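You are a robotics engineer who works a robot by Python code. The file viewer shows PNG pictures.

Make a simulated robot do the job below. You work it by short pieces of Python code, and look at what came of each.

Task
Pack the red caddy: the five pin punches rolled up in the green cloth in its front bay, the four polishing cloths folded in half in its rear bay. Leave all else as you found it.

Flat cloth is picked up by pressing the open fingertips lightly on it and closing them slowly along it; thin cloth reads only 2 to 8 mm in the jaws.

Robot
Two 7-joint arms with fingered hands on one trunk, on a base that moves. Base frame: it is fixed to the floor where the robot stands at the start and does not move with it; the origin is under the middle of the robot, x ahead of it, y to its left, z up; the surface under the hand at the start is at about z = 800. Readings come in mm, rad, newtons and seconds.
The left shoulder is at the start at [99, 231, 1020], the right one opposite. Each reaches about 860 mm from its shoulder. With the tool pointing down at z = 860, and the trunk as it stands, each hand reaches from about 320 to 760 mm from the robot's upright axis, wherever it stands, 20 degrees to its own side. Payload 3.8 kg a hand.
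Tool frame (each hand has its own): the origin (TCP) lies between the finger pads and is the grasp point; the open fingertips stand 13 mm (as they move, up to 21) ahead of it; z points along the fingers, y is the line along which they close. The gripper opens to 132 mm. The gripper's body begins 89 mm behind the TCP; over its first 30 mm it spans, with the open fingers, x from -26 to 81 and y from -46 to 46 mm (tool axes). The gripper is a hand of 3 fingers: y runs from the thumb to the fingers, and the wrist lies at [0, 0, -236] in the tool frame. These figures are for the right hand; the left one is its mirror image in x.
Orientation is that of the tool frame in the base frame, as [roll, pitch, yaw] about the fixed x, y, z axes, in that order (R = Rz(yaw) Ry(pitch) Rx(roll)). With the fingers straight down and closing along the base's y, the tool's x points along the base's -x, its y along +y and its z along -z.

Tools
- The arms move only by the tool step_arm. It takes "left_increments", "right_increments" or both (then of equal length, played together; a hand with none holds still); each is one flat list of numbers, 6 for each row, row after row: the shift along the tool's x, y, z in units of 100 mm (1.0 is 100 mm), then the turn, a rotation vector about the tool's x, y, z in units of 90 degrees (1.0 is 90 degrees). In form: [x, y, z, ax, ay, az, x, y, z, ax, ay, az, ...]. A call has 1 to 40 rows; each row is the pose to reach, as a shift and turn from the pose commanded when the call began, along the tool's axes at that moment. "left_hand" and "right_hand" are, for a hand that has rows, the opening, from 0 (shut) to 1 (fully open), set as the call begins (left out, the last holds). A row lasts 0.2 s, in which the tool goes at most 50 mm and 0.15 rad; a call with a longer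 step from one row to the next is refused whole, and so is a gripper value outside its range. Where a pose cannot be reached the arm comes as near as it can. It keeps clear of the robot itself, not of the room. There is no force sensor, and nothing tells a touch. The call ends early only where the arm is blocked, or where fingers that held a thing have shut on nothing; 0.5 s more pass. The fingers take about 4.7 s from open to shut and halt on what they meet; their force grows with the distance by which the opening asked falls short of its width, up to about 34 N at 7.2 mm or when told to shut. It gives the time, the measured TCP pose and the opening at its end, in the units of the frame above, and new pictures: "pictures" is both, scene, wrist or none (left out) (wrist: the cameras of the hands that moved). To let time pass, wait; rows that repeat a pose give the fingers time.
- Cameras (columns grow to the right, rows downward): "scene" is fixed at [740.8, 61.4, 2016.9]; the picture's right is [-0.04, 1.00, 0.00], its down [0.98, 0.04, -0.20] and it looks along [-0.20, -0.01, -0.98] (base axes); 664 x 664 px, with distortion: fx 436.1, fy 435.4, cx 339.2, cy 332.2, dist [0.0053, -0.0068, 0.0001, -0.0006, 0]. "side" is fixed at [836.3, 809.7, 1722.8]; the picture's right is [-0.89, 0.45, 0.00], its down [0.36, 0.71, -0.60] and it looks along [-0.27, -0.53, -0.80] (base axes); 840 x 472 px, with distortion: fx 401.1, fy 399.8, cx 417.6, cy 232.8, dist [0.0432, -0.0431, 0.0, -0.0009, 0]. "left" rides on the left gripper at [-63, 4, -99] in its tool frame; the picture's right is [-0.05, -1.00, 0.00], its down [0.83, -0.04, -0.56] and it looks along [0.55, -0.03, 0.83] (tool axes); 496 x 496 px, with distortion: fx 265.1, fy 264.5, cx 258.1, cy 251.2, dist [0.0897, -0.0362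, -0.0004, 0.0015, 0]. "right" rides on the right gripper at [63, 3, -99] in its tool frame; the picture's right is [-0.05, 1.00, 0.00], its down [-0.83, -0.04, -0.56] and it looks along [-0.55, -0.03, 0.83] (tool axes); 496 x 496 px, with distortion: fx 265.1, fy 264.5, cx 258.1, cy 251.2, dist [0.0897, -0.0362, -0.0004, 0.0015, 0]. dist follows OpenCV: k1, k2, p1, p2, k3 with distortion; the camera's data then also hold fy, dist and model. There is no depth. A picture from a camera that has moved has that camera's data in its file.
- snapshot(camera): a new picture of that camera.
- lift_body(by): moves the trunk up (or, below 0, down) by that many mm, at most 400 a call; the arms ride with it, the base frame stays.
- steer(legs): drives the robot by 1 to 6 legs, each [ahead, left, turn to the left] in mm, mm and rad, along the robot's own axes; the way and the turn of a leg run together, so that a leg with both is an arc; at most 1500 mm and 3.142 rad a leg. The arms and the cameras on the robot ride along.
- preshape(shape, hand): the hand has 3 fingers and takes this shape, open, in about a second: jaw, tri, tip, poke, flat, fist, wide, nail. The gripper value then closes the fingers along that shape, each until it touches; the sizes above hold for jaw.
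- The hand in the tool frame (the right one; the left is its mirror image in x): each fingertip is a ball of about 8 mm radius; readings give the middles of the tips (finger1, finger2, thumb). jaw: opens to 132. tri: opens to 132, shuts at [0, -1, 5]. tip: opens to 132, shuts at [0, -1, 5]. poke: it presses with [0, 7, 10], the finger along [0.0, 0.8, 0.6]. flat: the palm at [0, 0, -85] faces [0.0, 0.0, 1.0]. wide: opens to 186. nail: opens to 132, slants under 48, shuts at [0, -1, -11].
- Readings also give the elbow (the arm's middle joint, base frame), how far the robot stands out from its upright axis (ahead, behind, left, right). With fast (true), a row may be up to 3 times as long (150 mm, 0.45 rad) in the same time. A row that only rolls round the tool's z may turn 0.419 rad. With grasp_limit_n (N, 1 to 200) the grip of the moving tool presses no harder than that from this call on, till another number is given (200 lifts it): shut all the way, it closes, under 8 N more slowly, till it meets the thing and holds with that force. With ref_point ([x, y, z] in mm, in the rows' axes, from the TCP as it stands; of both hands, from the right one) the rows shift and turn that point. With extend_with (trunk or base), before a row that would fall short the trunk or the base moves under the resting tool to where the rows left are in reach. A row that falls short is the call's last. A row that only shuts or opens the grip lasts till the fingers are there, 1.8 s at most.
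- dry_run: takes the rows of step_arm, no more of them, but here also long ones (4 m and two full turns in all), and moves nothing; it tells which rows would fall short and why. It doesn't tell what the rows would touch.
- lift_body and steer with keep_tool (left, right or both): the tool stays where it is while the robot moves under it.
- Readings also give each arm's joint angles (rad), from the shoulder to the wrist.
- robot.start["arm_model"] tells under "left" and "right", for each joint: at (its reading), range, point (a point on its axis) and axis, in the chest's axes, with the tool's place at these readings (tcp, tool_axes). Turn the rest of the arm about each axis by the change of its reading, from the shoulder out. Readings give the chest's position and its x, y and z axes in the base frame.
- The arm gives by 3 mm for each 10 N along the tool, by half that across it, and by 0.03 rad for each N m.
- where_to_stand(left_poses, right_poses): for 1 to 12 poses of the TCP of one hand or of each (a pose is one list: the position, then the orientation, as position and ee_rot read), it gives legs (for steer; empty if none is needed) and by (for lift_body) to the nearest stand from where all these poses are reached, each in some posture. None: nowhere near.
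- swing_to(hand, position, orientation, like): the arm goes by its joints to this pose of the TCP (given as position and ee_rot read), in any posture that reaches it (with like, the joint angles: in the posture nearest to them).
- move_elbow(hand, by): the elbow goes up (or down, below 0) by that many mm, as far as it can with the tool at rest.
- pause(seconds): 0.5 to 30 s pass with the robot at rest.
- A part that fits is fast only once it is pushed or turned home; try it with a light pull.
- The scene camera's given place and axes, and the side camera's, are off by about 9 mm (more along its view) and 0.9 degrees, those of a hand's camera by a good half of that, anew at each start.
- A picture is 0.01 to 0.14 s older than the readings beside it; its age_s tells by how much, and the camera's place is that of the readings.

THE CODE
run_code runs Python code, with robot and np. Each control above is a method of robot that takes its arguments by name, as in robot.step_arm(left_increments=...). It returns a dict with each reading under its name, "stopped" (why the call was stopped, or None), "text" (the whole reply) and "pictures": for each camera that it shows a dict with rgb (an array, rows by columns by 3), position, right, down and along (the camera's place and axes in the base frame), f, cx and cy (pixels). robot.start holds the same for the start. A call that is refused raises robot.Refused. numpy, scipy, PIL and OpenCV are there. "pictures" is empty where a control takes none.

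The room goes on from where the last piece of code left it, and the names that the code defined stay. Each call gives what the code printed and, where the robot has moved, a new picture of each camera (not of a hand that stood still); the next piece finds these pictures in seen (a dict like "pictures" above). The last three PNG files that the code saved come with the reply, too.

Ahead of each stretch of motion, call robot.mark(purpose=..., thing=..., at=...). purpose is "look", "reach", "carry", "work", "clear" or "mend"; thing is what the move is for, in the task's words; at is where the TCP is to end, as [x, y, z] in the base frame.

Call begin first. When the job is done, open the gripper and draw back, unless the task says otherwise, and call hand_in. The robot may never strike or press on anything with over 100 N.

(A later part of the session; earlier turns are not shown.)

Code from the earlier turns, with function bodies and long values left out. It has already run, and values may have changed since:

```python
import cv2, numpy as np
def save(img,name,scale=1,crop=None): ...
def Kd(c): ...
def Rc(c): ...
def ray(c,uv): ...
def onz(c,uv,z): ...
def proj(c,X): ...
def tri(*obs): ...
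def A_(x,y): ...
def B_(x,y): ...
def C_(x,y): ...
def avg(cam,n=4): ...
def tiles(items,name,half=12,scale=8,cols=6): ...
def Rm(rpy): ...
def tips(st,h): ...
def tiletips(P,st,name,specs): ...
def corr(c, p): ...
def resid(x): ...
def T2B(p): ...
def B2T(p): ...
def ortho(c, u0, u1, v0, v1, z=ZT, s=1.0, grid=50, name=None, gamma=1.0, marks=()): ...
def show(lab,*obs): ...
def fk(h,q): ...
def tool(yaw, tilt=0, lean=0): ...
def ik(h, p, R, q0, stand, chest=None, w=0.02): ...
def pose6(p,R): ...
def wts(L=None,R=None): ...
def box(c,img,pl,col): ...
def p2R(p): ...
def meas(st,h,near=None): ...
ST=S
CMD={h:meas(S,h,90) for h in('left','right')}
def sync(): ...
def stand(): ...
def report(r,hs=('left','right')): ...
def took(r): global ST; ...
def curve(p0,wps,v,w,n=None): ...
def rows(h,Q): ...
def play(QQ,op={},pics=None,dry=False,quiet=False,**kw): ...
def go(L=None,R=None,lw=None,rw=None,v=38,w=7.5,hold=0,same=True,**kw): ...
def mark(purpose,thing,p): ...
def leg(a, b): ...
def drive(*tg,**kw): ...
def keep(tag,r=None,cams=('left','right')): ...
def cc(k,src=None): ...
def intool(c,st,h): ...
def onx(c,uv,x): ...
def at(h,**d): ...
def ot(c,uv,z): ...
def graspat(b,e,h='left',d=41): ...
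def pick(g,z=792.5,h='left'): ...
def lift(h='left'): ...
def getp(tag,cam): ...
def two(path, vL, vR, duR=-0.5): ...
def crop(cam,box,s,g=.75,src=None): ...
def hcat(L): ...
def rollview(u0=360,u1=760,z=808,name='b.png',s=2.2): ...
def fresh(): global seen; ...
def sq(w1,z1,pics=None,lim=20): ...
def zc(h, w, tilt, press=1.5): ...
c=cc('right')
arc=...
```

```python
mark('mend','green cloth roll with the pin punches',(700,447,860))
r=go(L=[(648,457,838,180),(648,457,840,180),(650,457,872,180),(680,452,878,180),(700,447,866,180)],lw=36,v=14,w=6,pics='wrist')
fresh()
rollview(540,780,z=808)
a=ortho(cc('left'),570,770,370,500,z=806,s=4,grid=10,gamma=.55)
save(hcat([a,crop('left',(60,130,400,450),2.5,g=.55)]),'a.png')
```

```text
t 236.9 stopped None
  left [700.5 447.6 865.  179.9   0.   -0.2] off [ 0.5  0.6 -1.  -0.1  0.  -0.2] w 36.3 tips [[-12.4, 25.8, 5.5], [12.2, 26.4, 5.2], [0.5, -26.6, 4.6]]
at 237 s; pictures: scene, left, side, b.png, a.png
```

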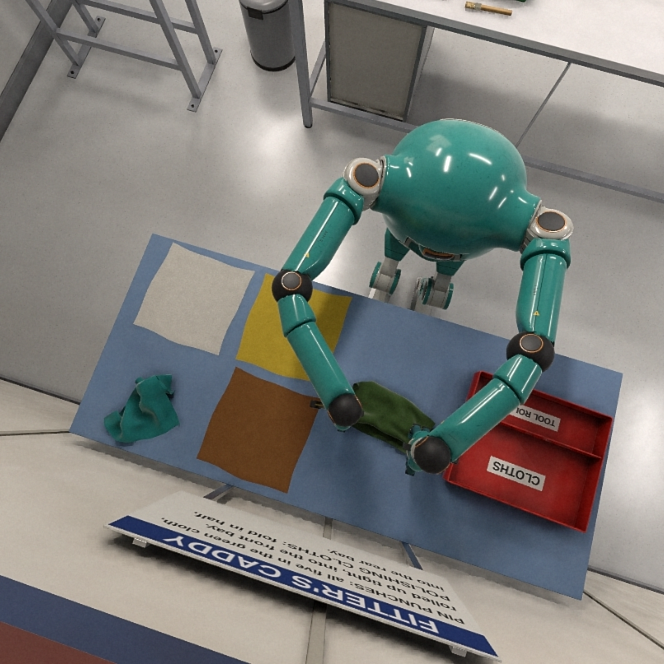

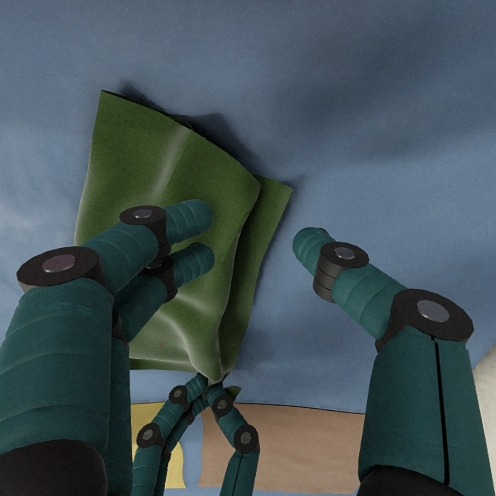

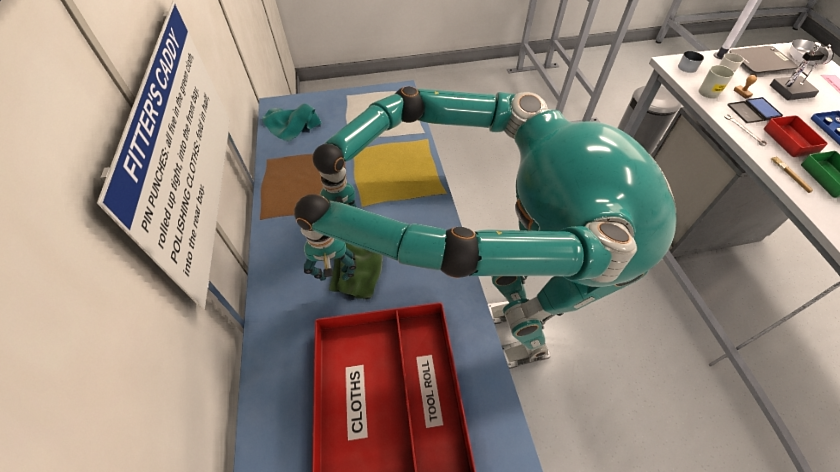

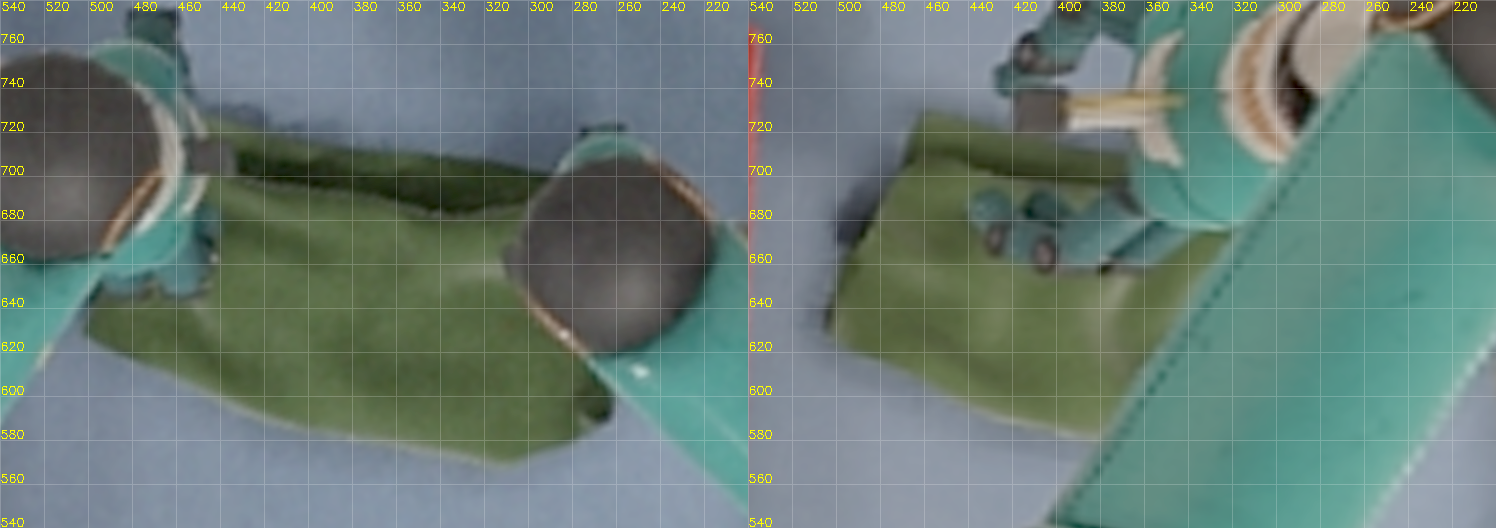

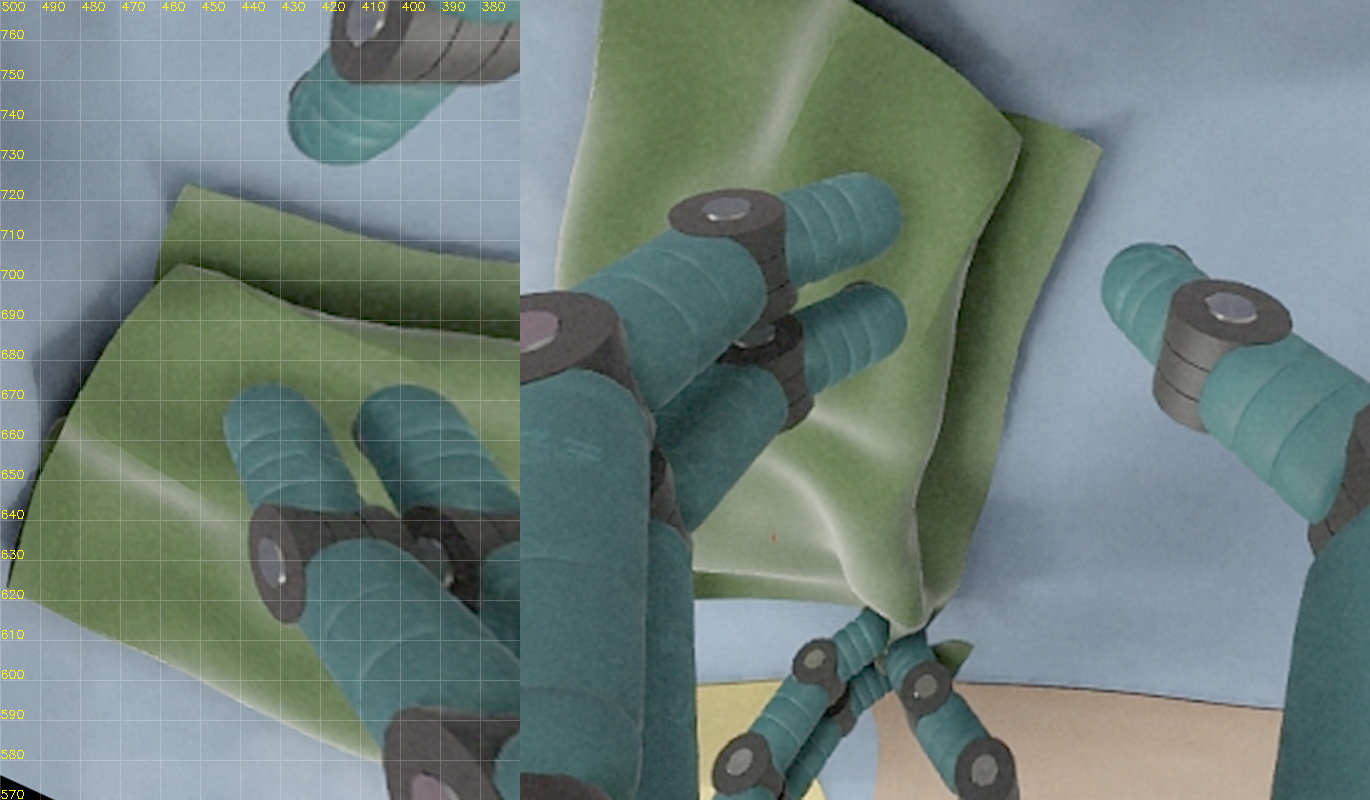

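```python
def pinch(h,keep='fingers',z=None,n=None,lim=20):
    # rows that close the hand with one side kept in place
    w=ST[h+'_width']; p=CMD[h].copy(); y=np.array([np.cos(np.radians(p[3])),np.sin(np.radians(p[3]))])
    s={'fingers':1,'thumb':-1,None:0}[keep]; n=n or int(np.ceil(w/5.6))+1
    Q=np.array([p]*(n+1)); k=np.r_[np.linspace(1/n,1,n),1]
    Q[:,:2]+=s*k[:,None]*y*w/2
    if z is not None: Q[:,2]=z
    return Q
mark('mend','green cloth roll with the pin punches',(690,446,812))
r=go(L=[(692,446,835,168),(692,446,812,167)],lw=31,v=18,w=6)
dz=meas(r,'left',167)[2]-CMD['left'][2]
if 0<dz<5:
    r=play({'left':pinch('left',z=811.5)},{'left':0},grasp_limit_n=20)
    mark('mend','green cloth roll with the pin punches',(660,350,895))
    r=go(L=[(678,448,850,172),(665,448,892,178)],R=[(668,257,858,186),(655,257,895,184)],v=18,w=6,pics='wrist')
fresh()
rollview(540,780,z=808)
save(hcat([crop('left',(100,100,400,496),2,g=.6),crop('right',(100,100,430,496),2,g=.6)]),'c.png')
```

```text
t 238.5 stopped None
  left [692.4 446.  812.  167.2  -0.2  -0.2] off [ 0.4 -0.  -0.   0.2 -0.2 -0.2] w 31.9 tips [[-12.1, 23.3, 5.4], [11.9, 22.6, 5.2], [0.4, -23.9, 4.2]]
at 239 s; pictures: scene, left, side, b.png, c.png
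```

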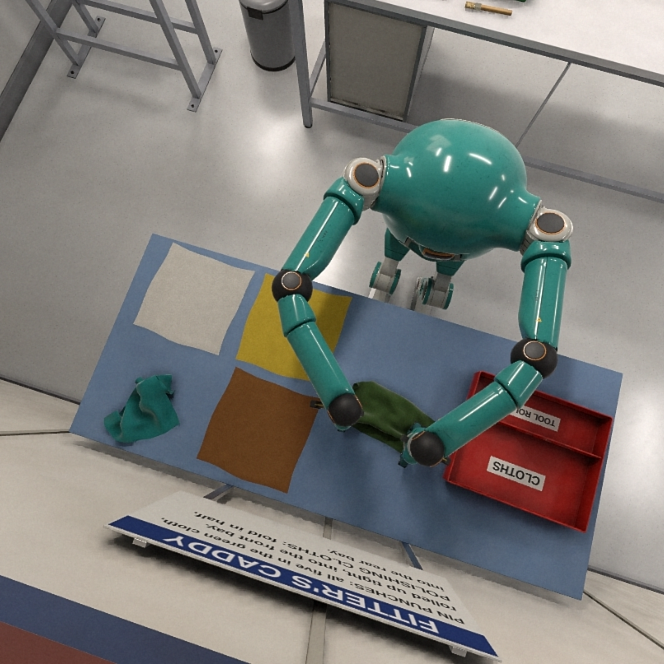

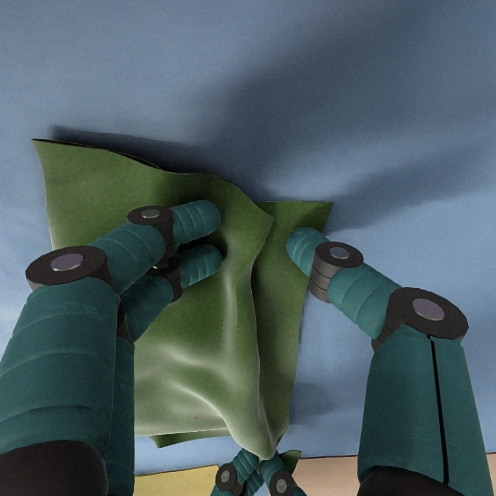

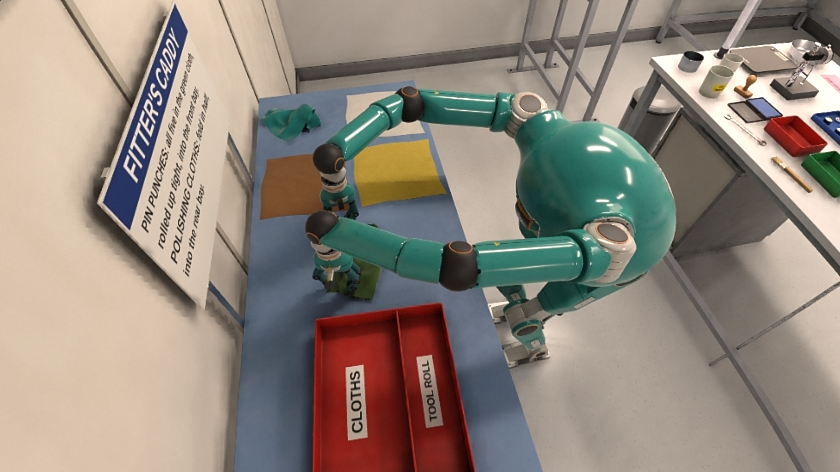

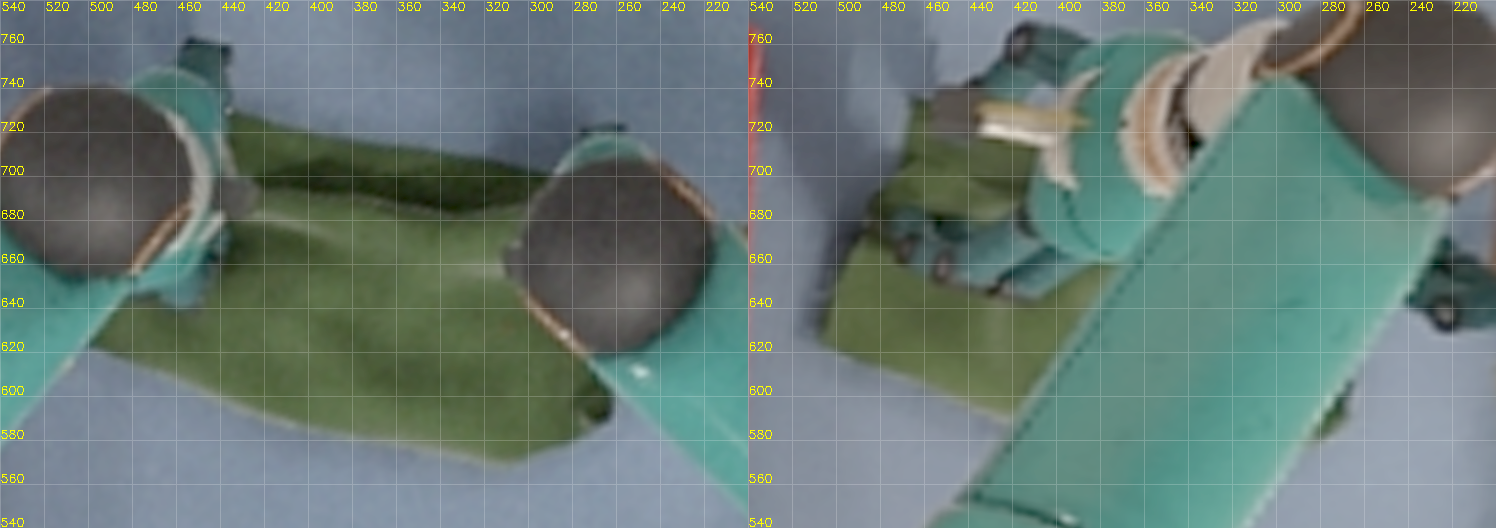

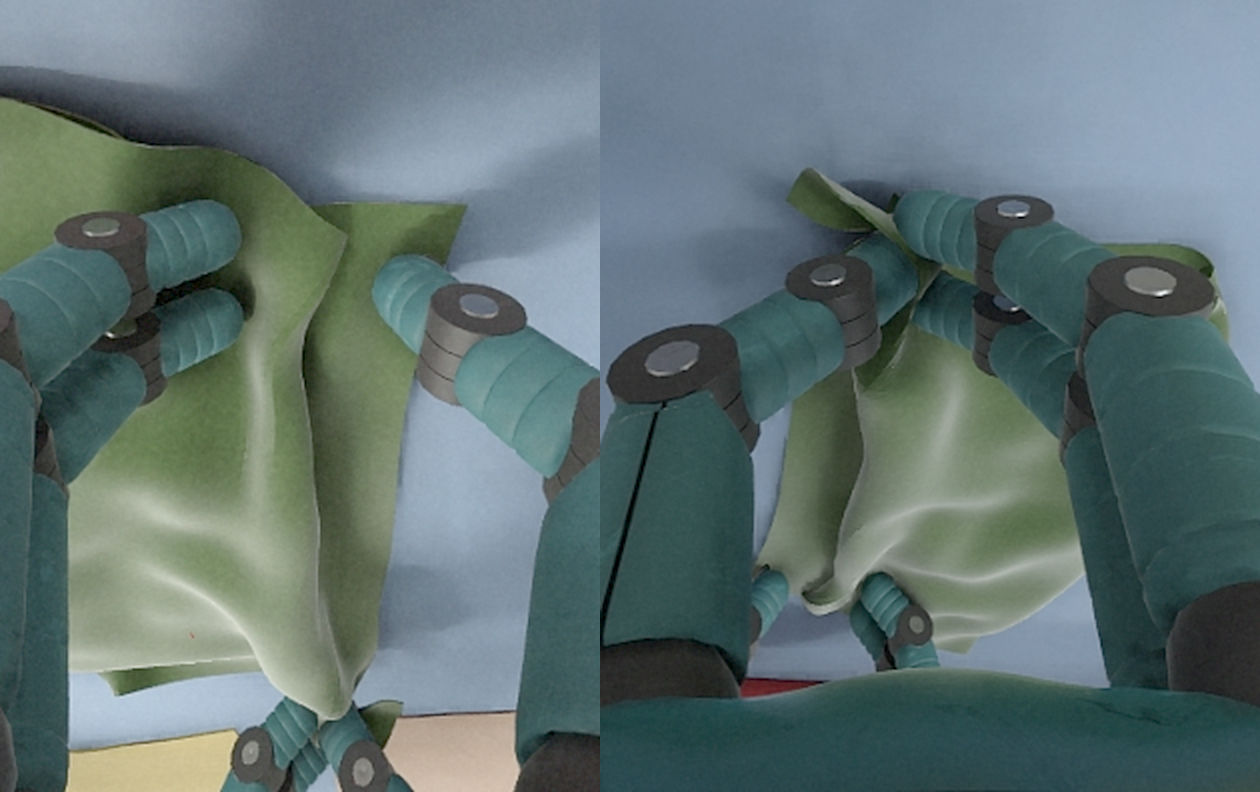

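```python
r=play({'left':pinch('left',z=810.3)},{'left':0},grasp_limit_n=20)
mark('mend','green cloth roll with the pin punches',(660,350,895))
r=go(L=[(676,448,850,172),(660,448,895,178)],R=[(668,257,858,186),(652,257,897,184)],v=18,w=6,pics='wrist')
fresh()
rollview(540,780,z=808)
save(hcat([crop('left',(100,100,400,496),2,g=.6),crop('right',(100,100,430,496),2,g=.6)]),'c.png')
```

```text
t 240.6 stopped None
  left [676.5 449.2 813.3 167.2  -0.2  -0.3] off [ 0.  -0.3  3.   0.2 -0.2 -0.3] w 0.0 tips [[-12.8, 6.3, 5.7], [12.9, 5.3, 5.2], [-0.3, -13.2, 4.9]]
t 242.7 stopped None
  left [660.7 448.4 894.1 178.    0.    0.1] off [ 0.7  0.4 -0.9  0.   0.   0.1] w 0.0 tips [[-12.2, 4.6, 4.9], [12.0, 3.1, 4.5], [0.1, -10.8, 4.0]]
  right [652.2 257.4 896.8 184.    0.   -0.2] off [ 0.2  0.4 -0.2  0.   0.  -0.2] w 0.0 tips [[12.0, 0.8, 4.0], [-11.5, 1.5, 4.6], [-0.5, -8.3, 3.1]]
at 243 s; pictures: scene, right, left, side, b.png, c.png
```

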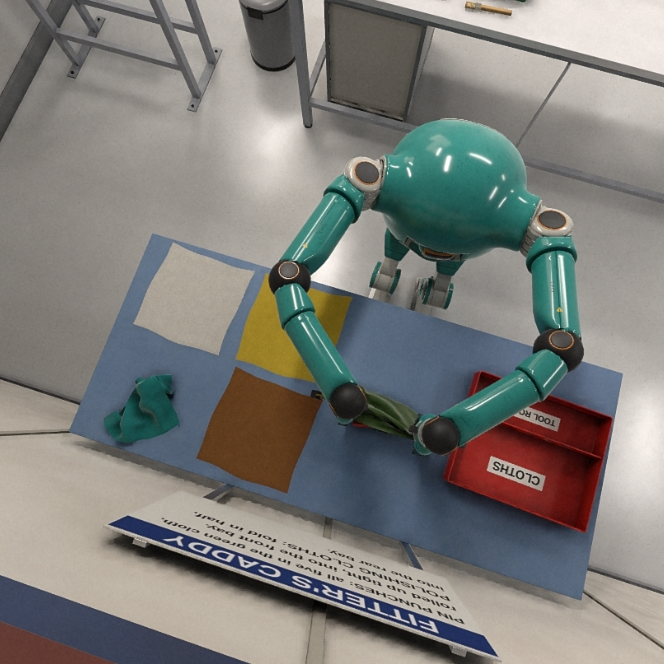

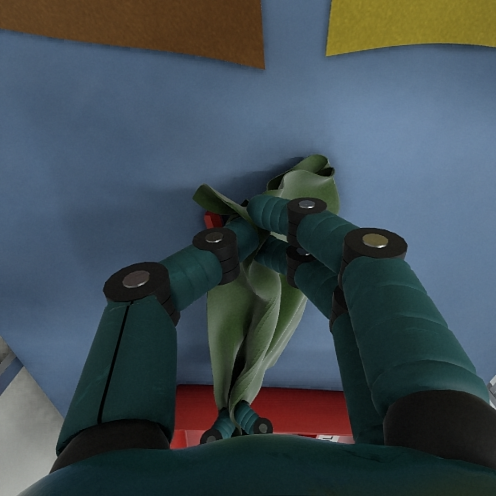

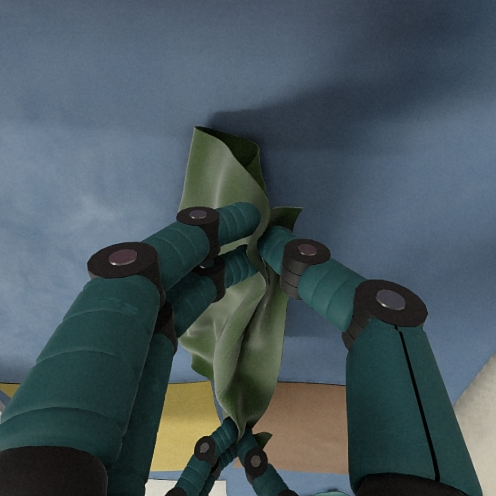

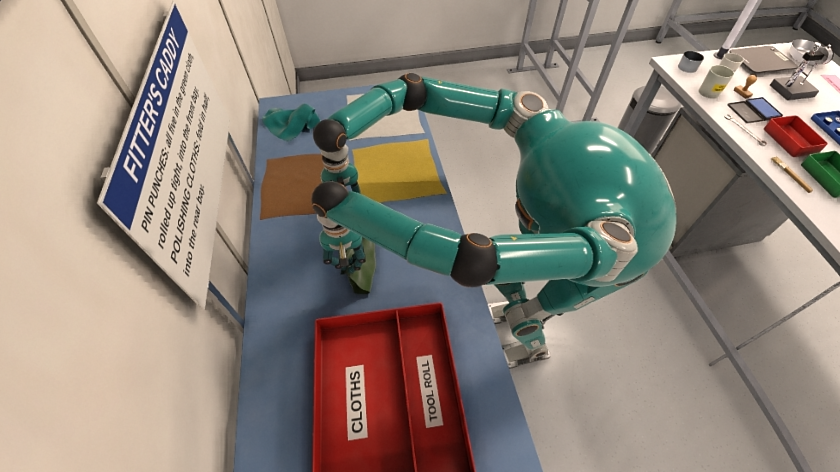

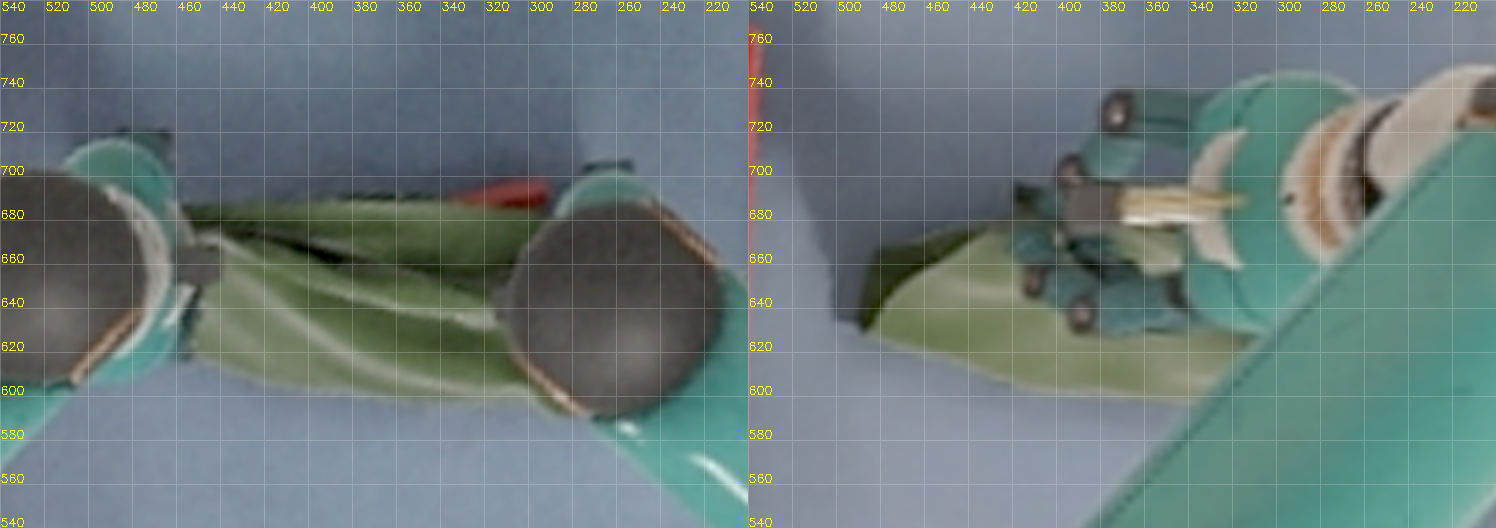

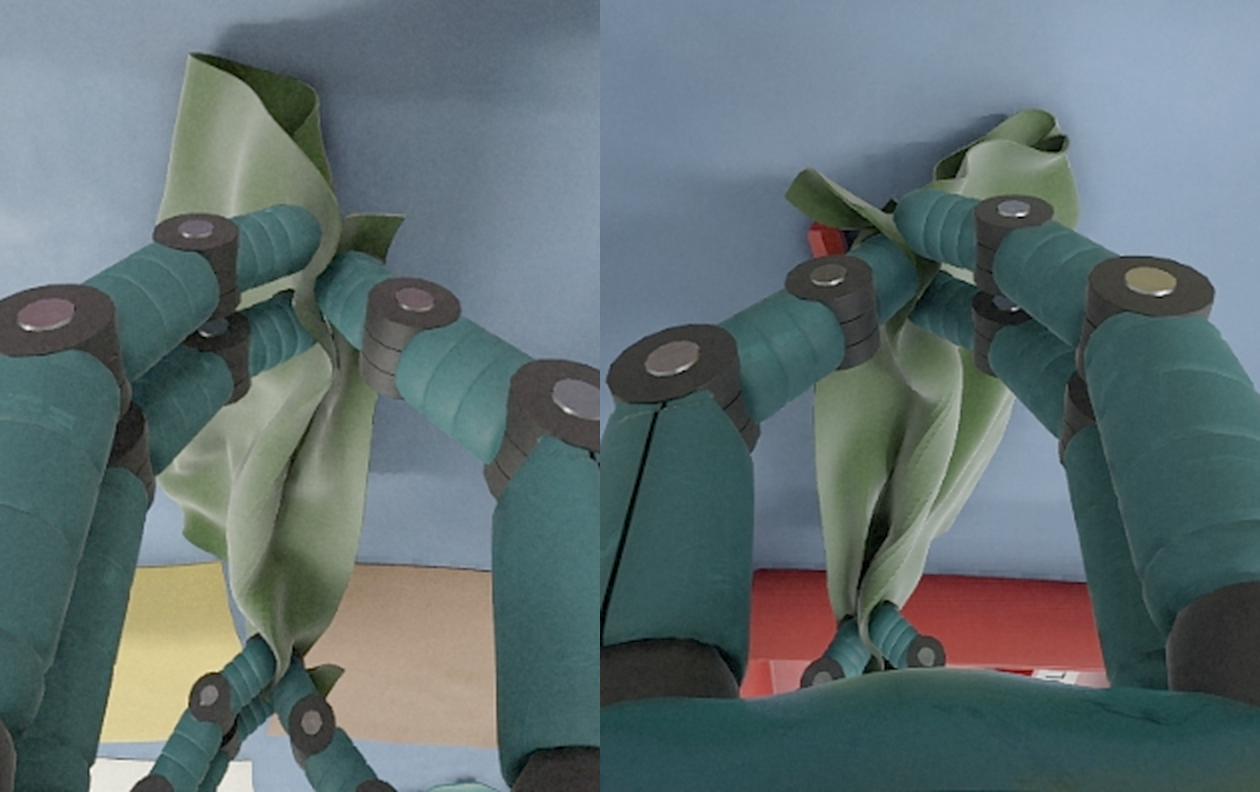

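```python
save(hcat([crop('right',(185,140,350,290),5.2,g=.5),crop('left',(170,110,320,260),4.4,g=.5)]),'c.png')
save(hcat([crop('scene',(320,360,460,470),6,g=.6),crop('side',(310,220,400,310),7,g=.6)]),'a.png')
```

```text
at 243 s; pictures: c.png, a.png
```

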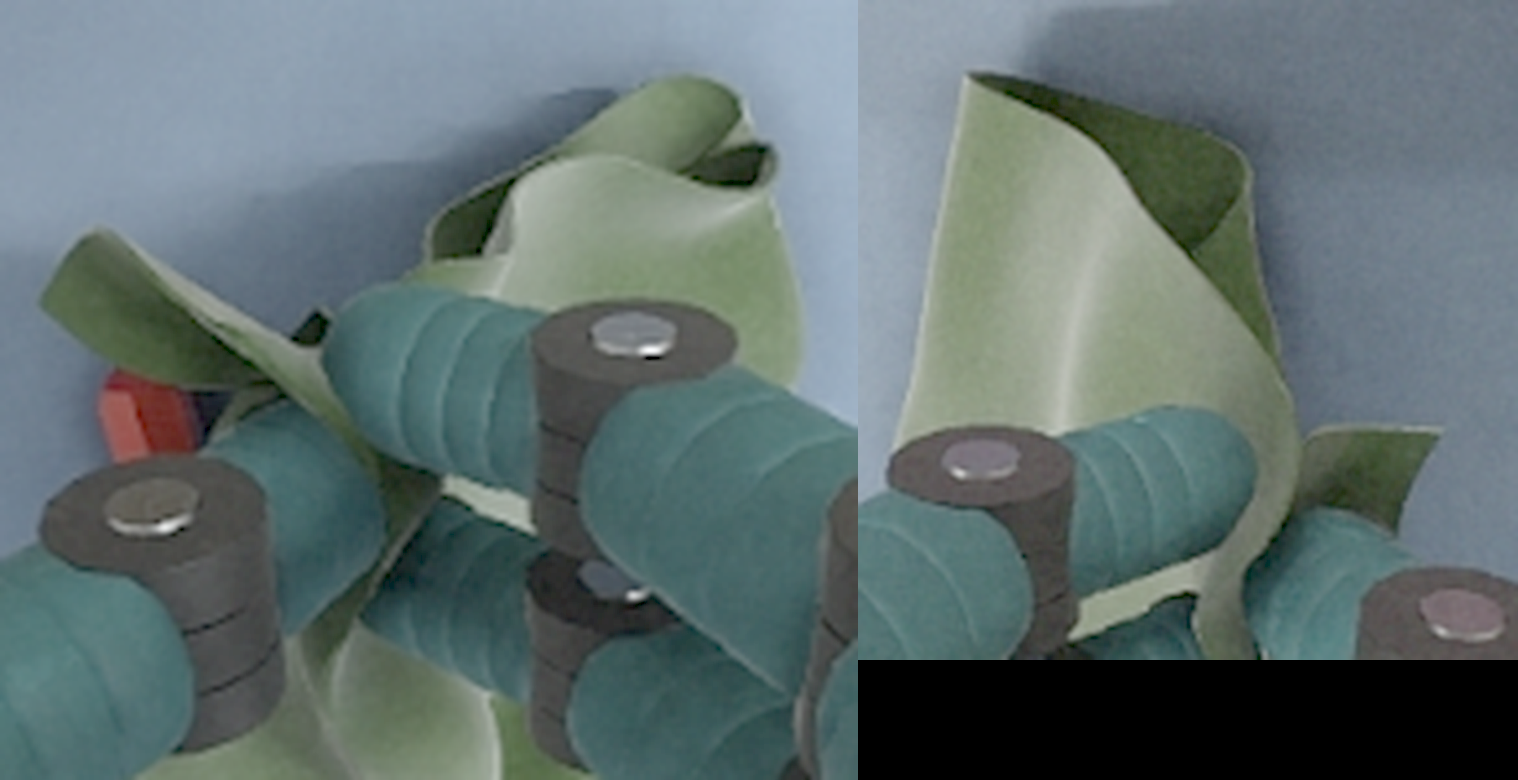

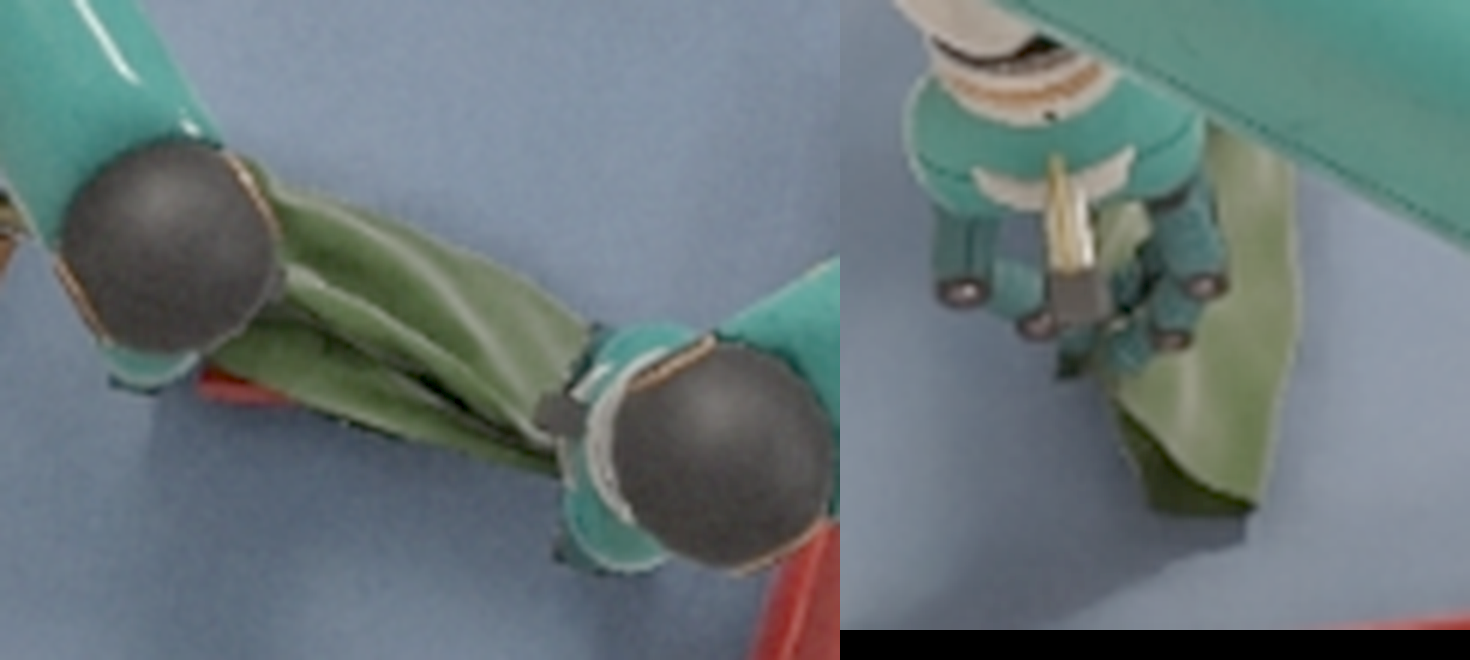

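```python
mark('mend','green cloth roll with the pin punches',(555,352,890))
r=go(L=[(552,446,888,180)],R=[(548,259,892,182)],v=16,w=6,pics='wrist')
fresh()
rollview(480,740,z=808)
save(hcat([crop('left',(130,100,430,496),2,g=.6),crop('right',(60,100,390,496),2,g=.6)]),'c.png')
```

```text
t 245.0 stopped None
  left [553.4 445.8 887.6 179.9   0.3  -0.2] off [ 1.4 -0.2 -0.4 -0.1  0.3 -0.2] w 0.0 tips [[-12.2, 4.6, 4.9], [12.0, 3.1, 4.5], [0.1, -10.8, 4.0]]
  right [548.3 259.1 891.3 181.8  -0.1  -0.1] off [ 0.3  0.1 -0.7 -0.2 -0.1 -0.1] w 0.0 tips [[12.0, 0.8, 4.0], [-11.5, 1.5, 4.6], [-0.5, -8.3, 3.1]]
at 246 s; pictures: scene, right, left, side, b.png, c.png
```

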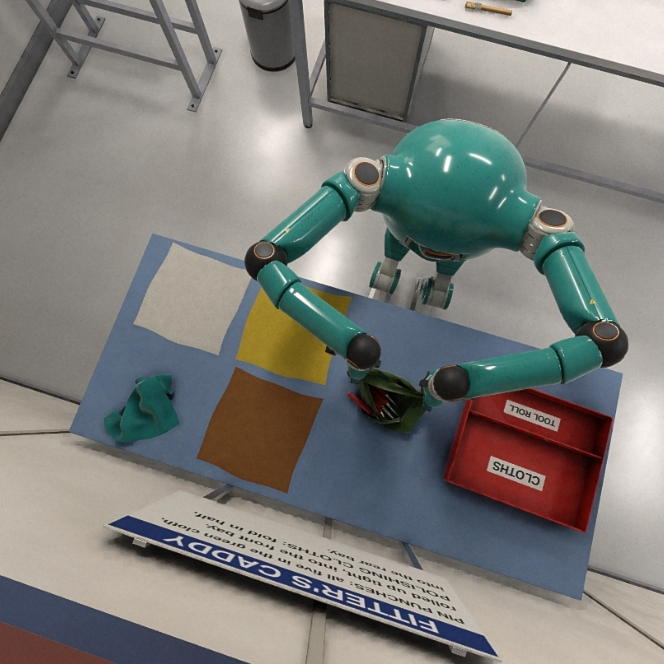

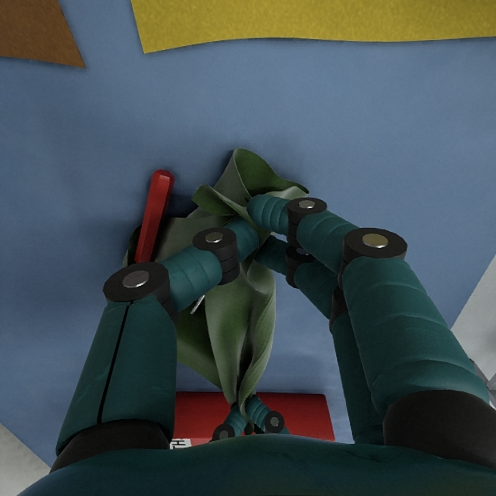

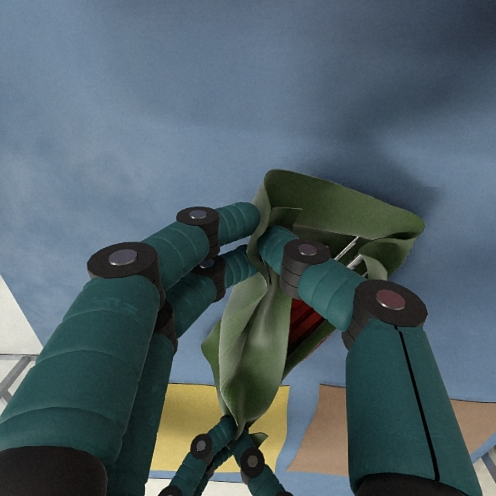

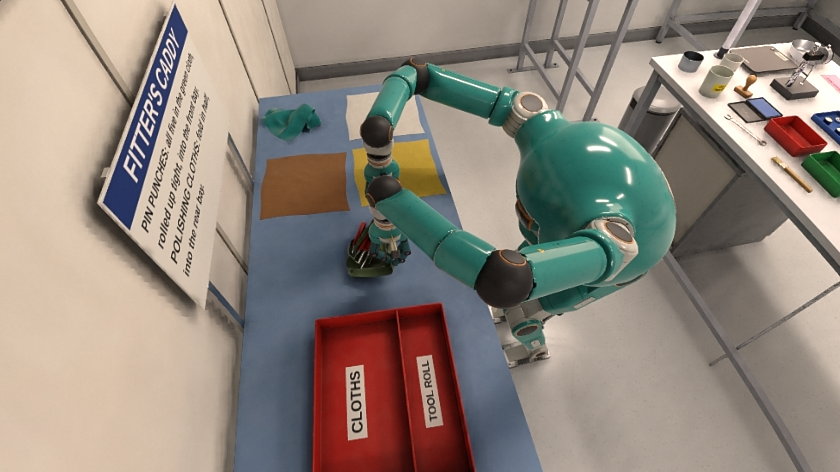

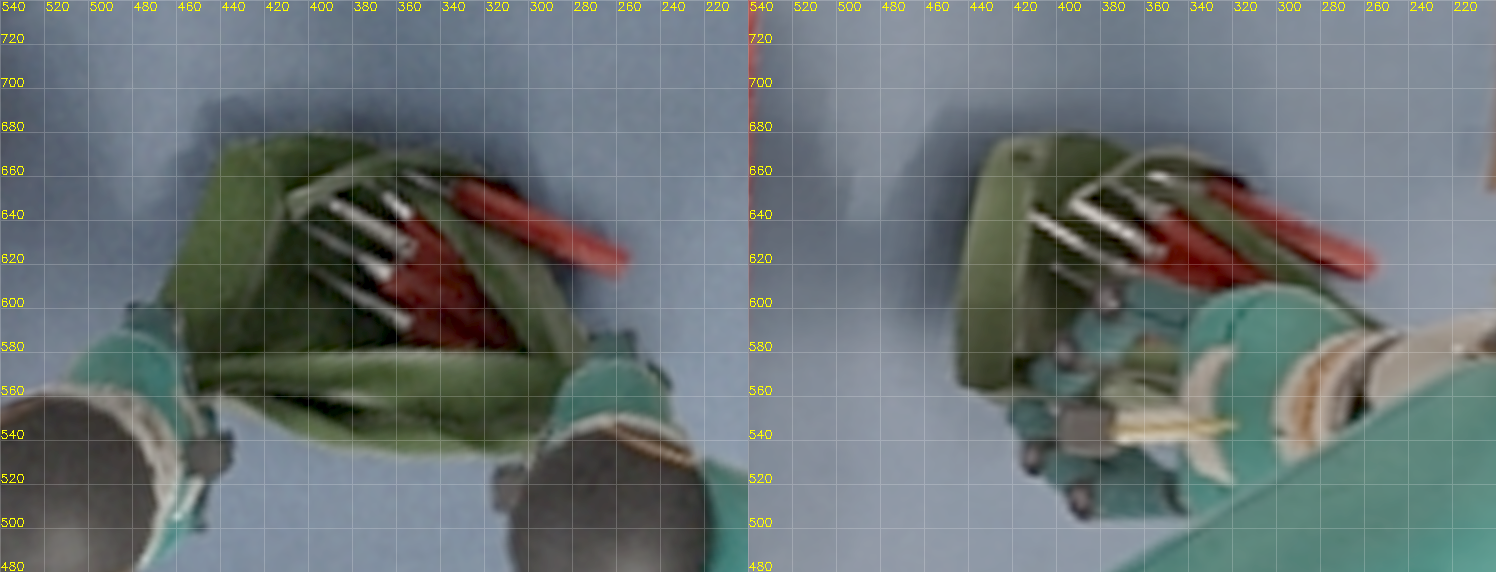

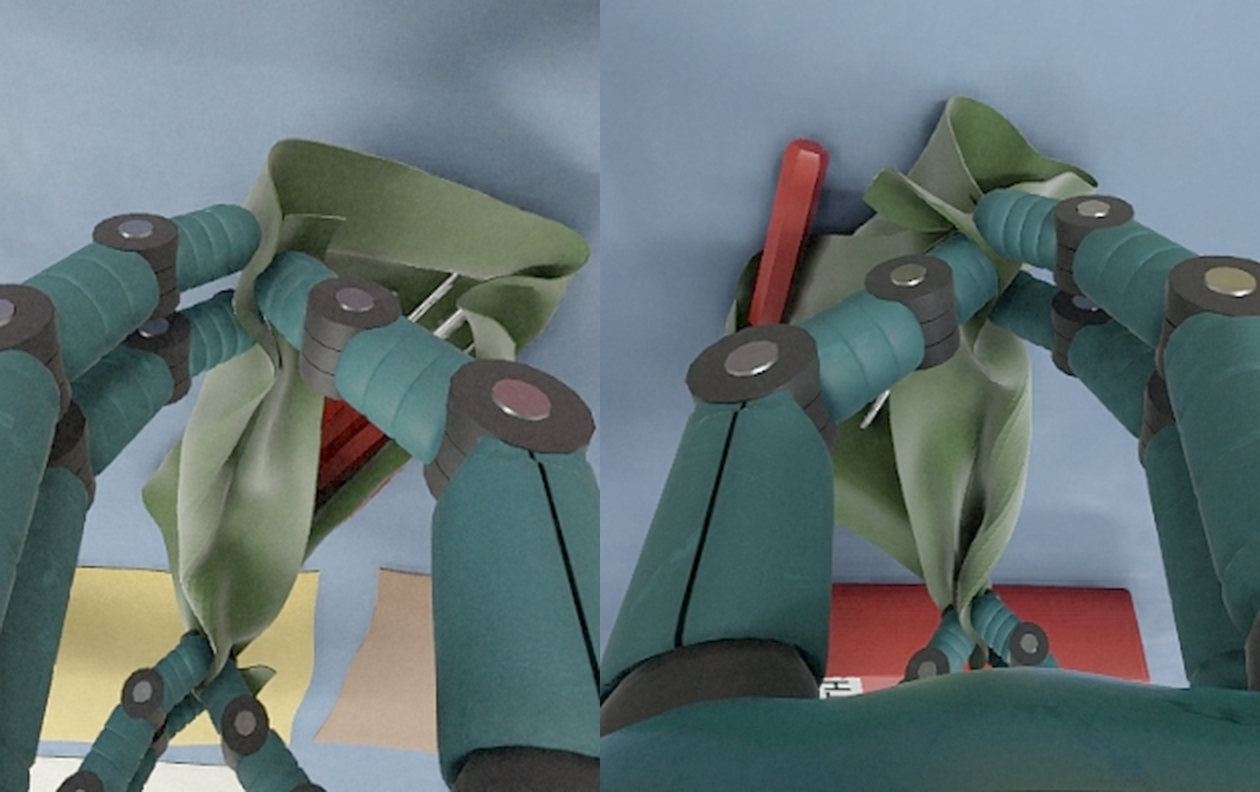

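```python
mark('mend','green cloth roll with the pin punches',(585,220,824))
r=go(L=[(545,415,880,178),(535,394,868,175)],R=[(565,235,862,180),(588,220,824,178)],v=22,w=6,quiet=True)
r=go(R=[(588,220,824,178),(588,220,826,178),(592,212,870,178),(610,195,905,178)],rw=30,v=22,w=6,quiet=True)
mark('mend','green cloth roll with the pin punches',(400,460,830))
r=go(L=[(480,420,880,178),(430,445,860,180),(398,458,826,180)],v=28,w=6,pics='wrist')
fresh()
a=ortho(cc('scene'),340,720,160,540,z=803,s=2,grid=20,gamma=.6); b=ortho(cc('right'),440,720,160,440,z=803,s=2.7,grid=20,gamma=.6)
save(hcat([a,b]),'b.png')
```

```text
t 252.4 stopped None
  left [398.7 457.4 825.3 180.1   0.3  -0. ] off [ 0.7 -0.6 -0.7  0.1  0.3 -0. ] w 0.0 tips [[-12.2, 4.6, 4.9], [12.0, 3.1, 4.5], [0.1, -10.8, 4.0]]
at 253 s; pictures: scene, right, left, side, b.png
```

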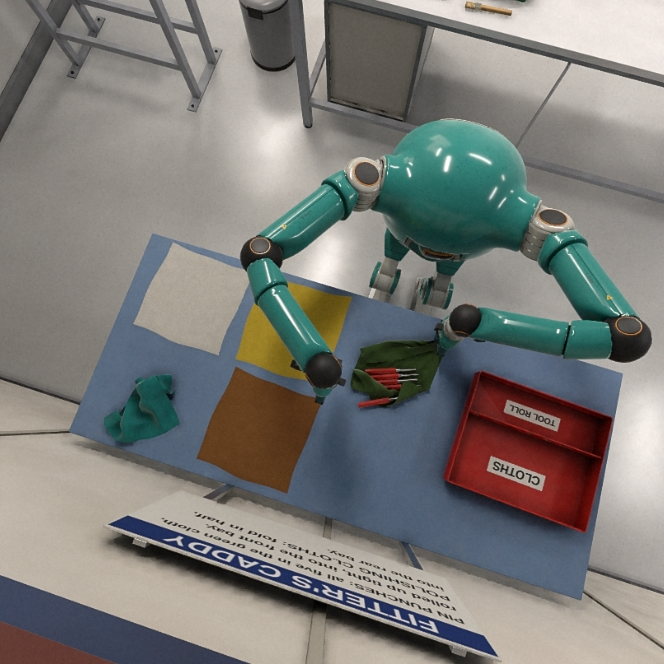

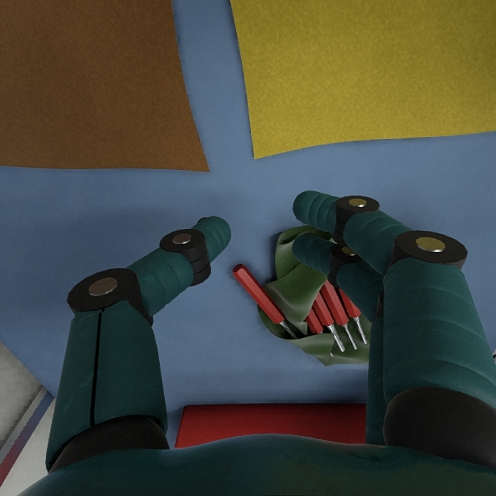

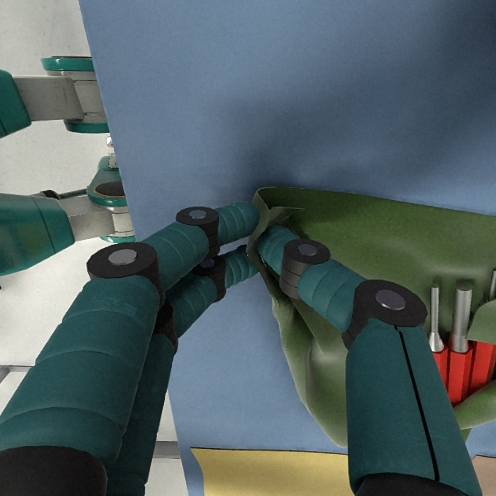

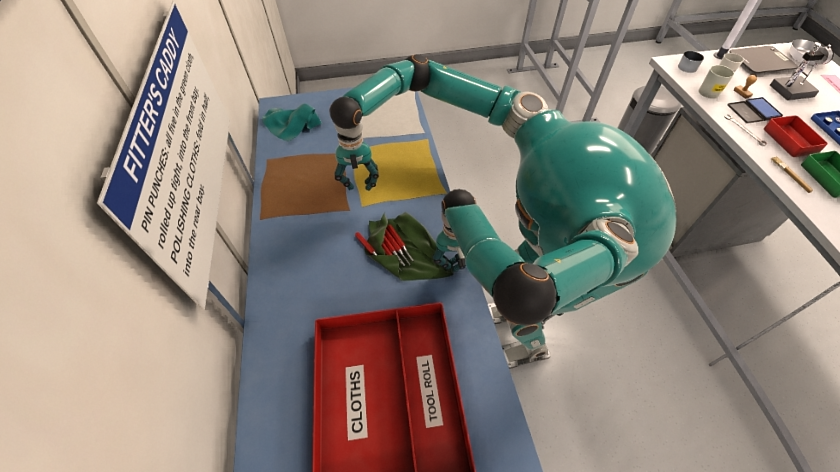

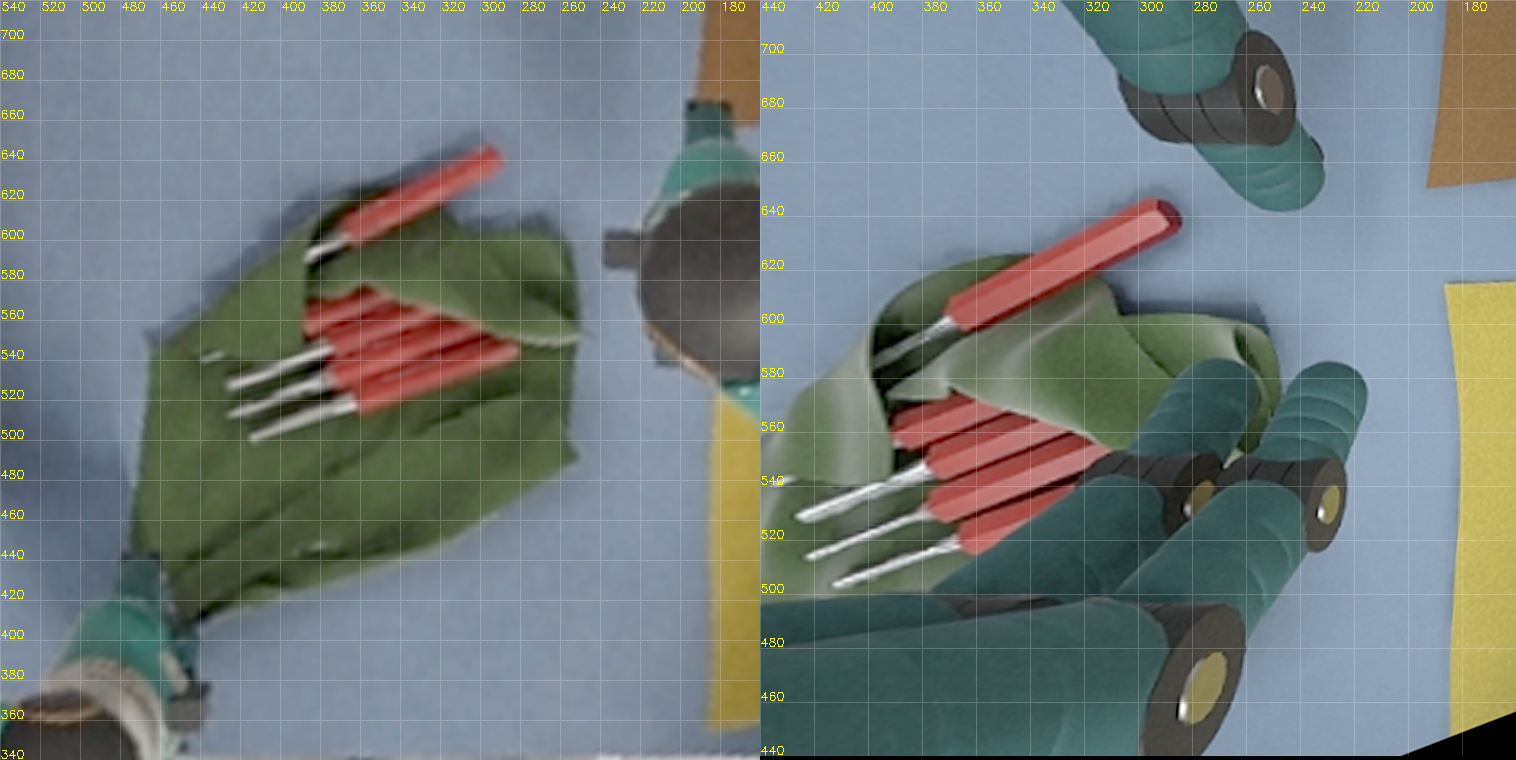

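```python
save(hcat([crop('right',(225,215,375,375),5.4,g=.55),crop('side',(350,205,455,290),6.6,g=.6)]),'c.png')
save(hcat([crop('left',(380,190,496,450),3.4,g=.55),crop('scene',(345,330,450,415),9,g=.6)]),'a.png')
```

```text
at 253 s; pictures: c.png, a.png
```

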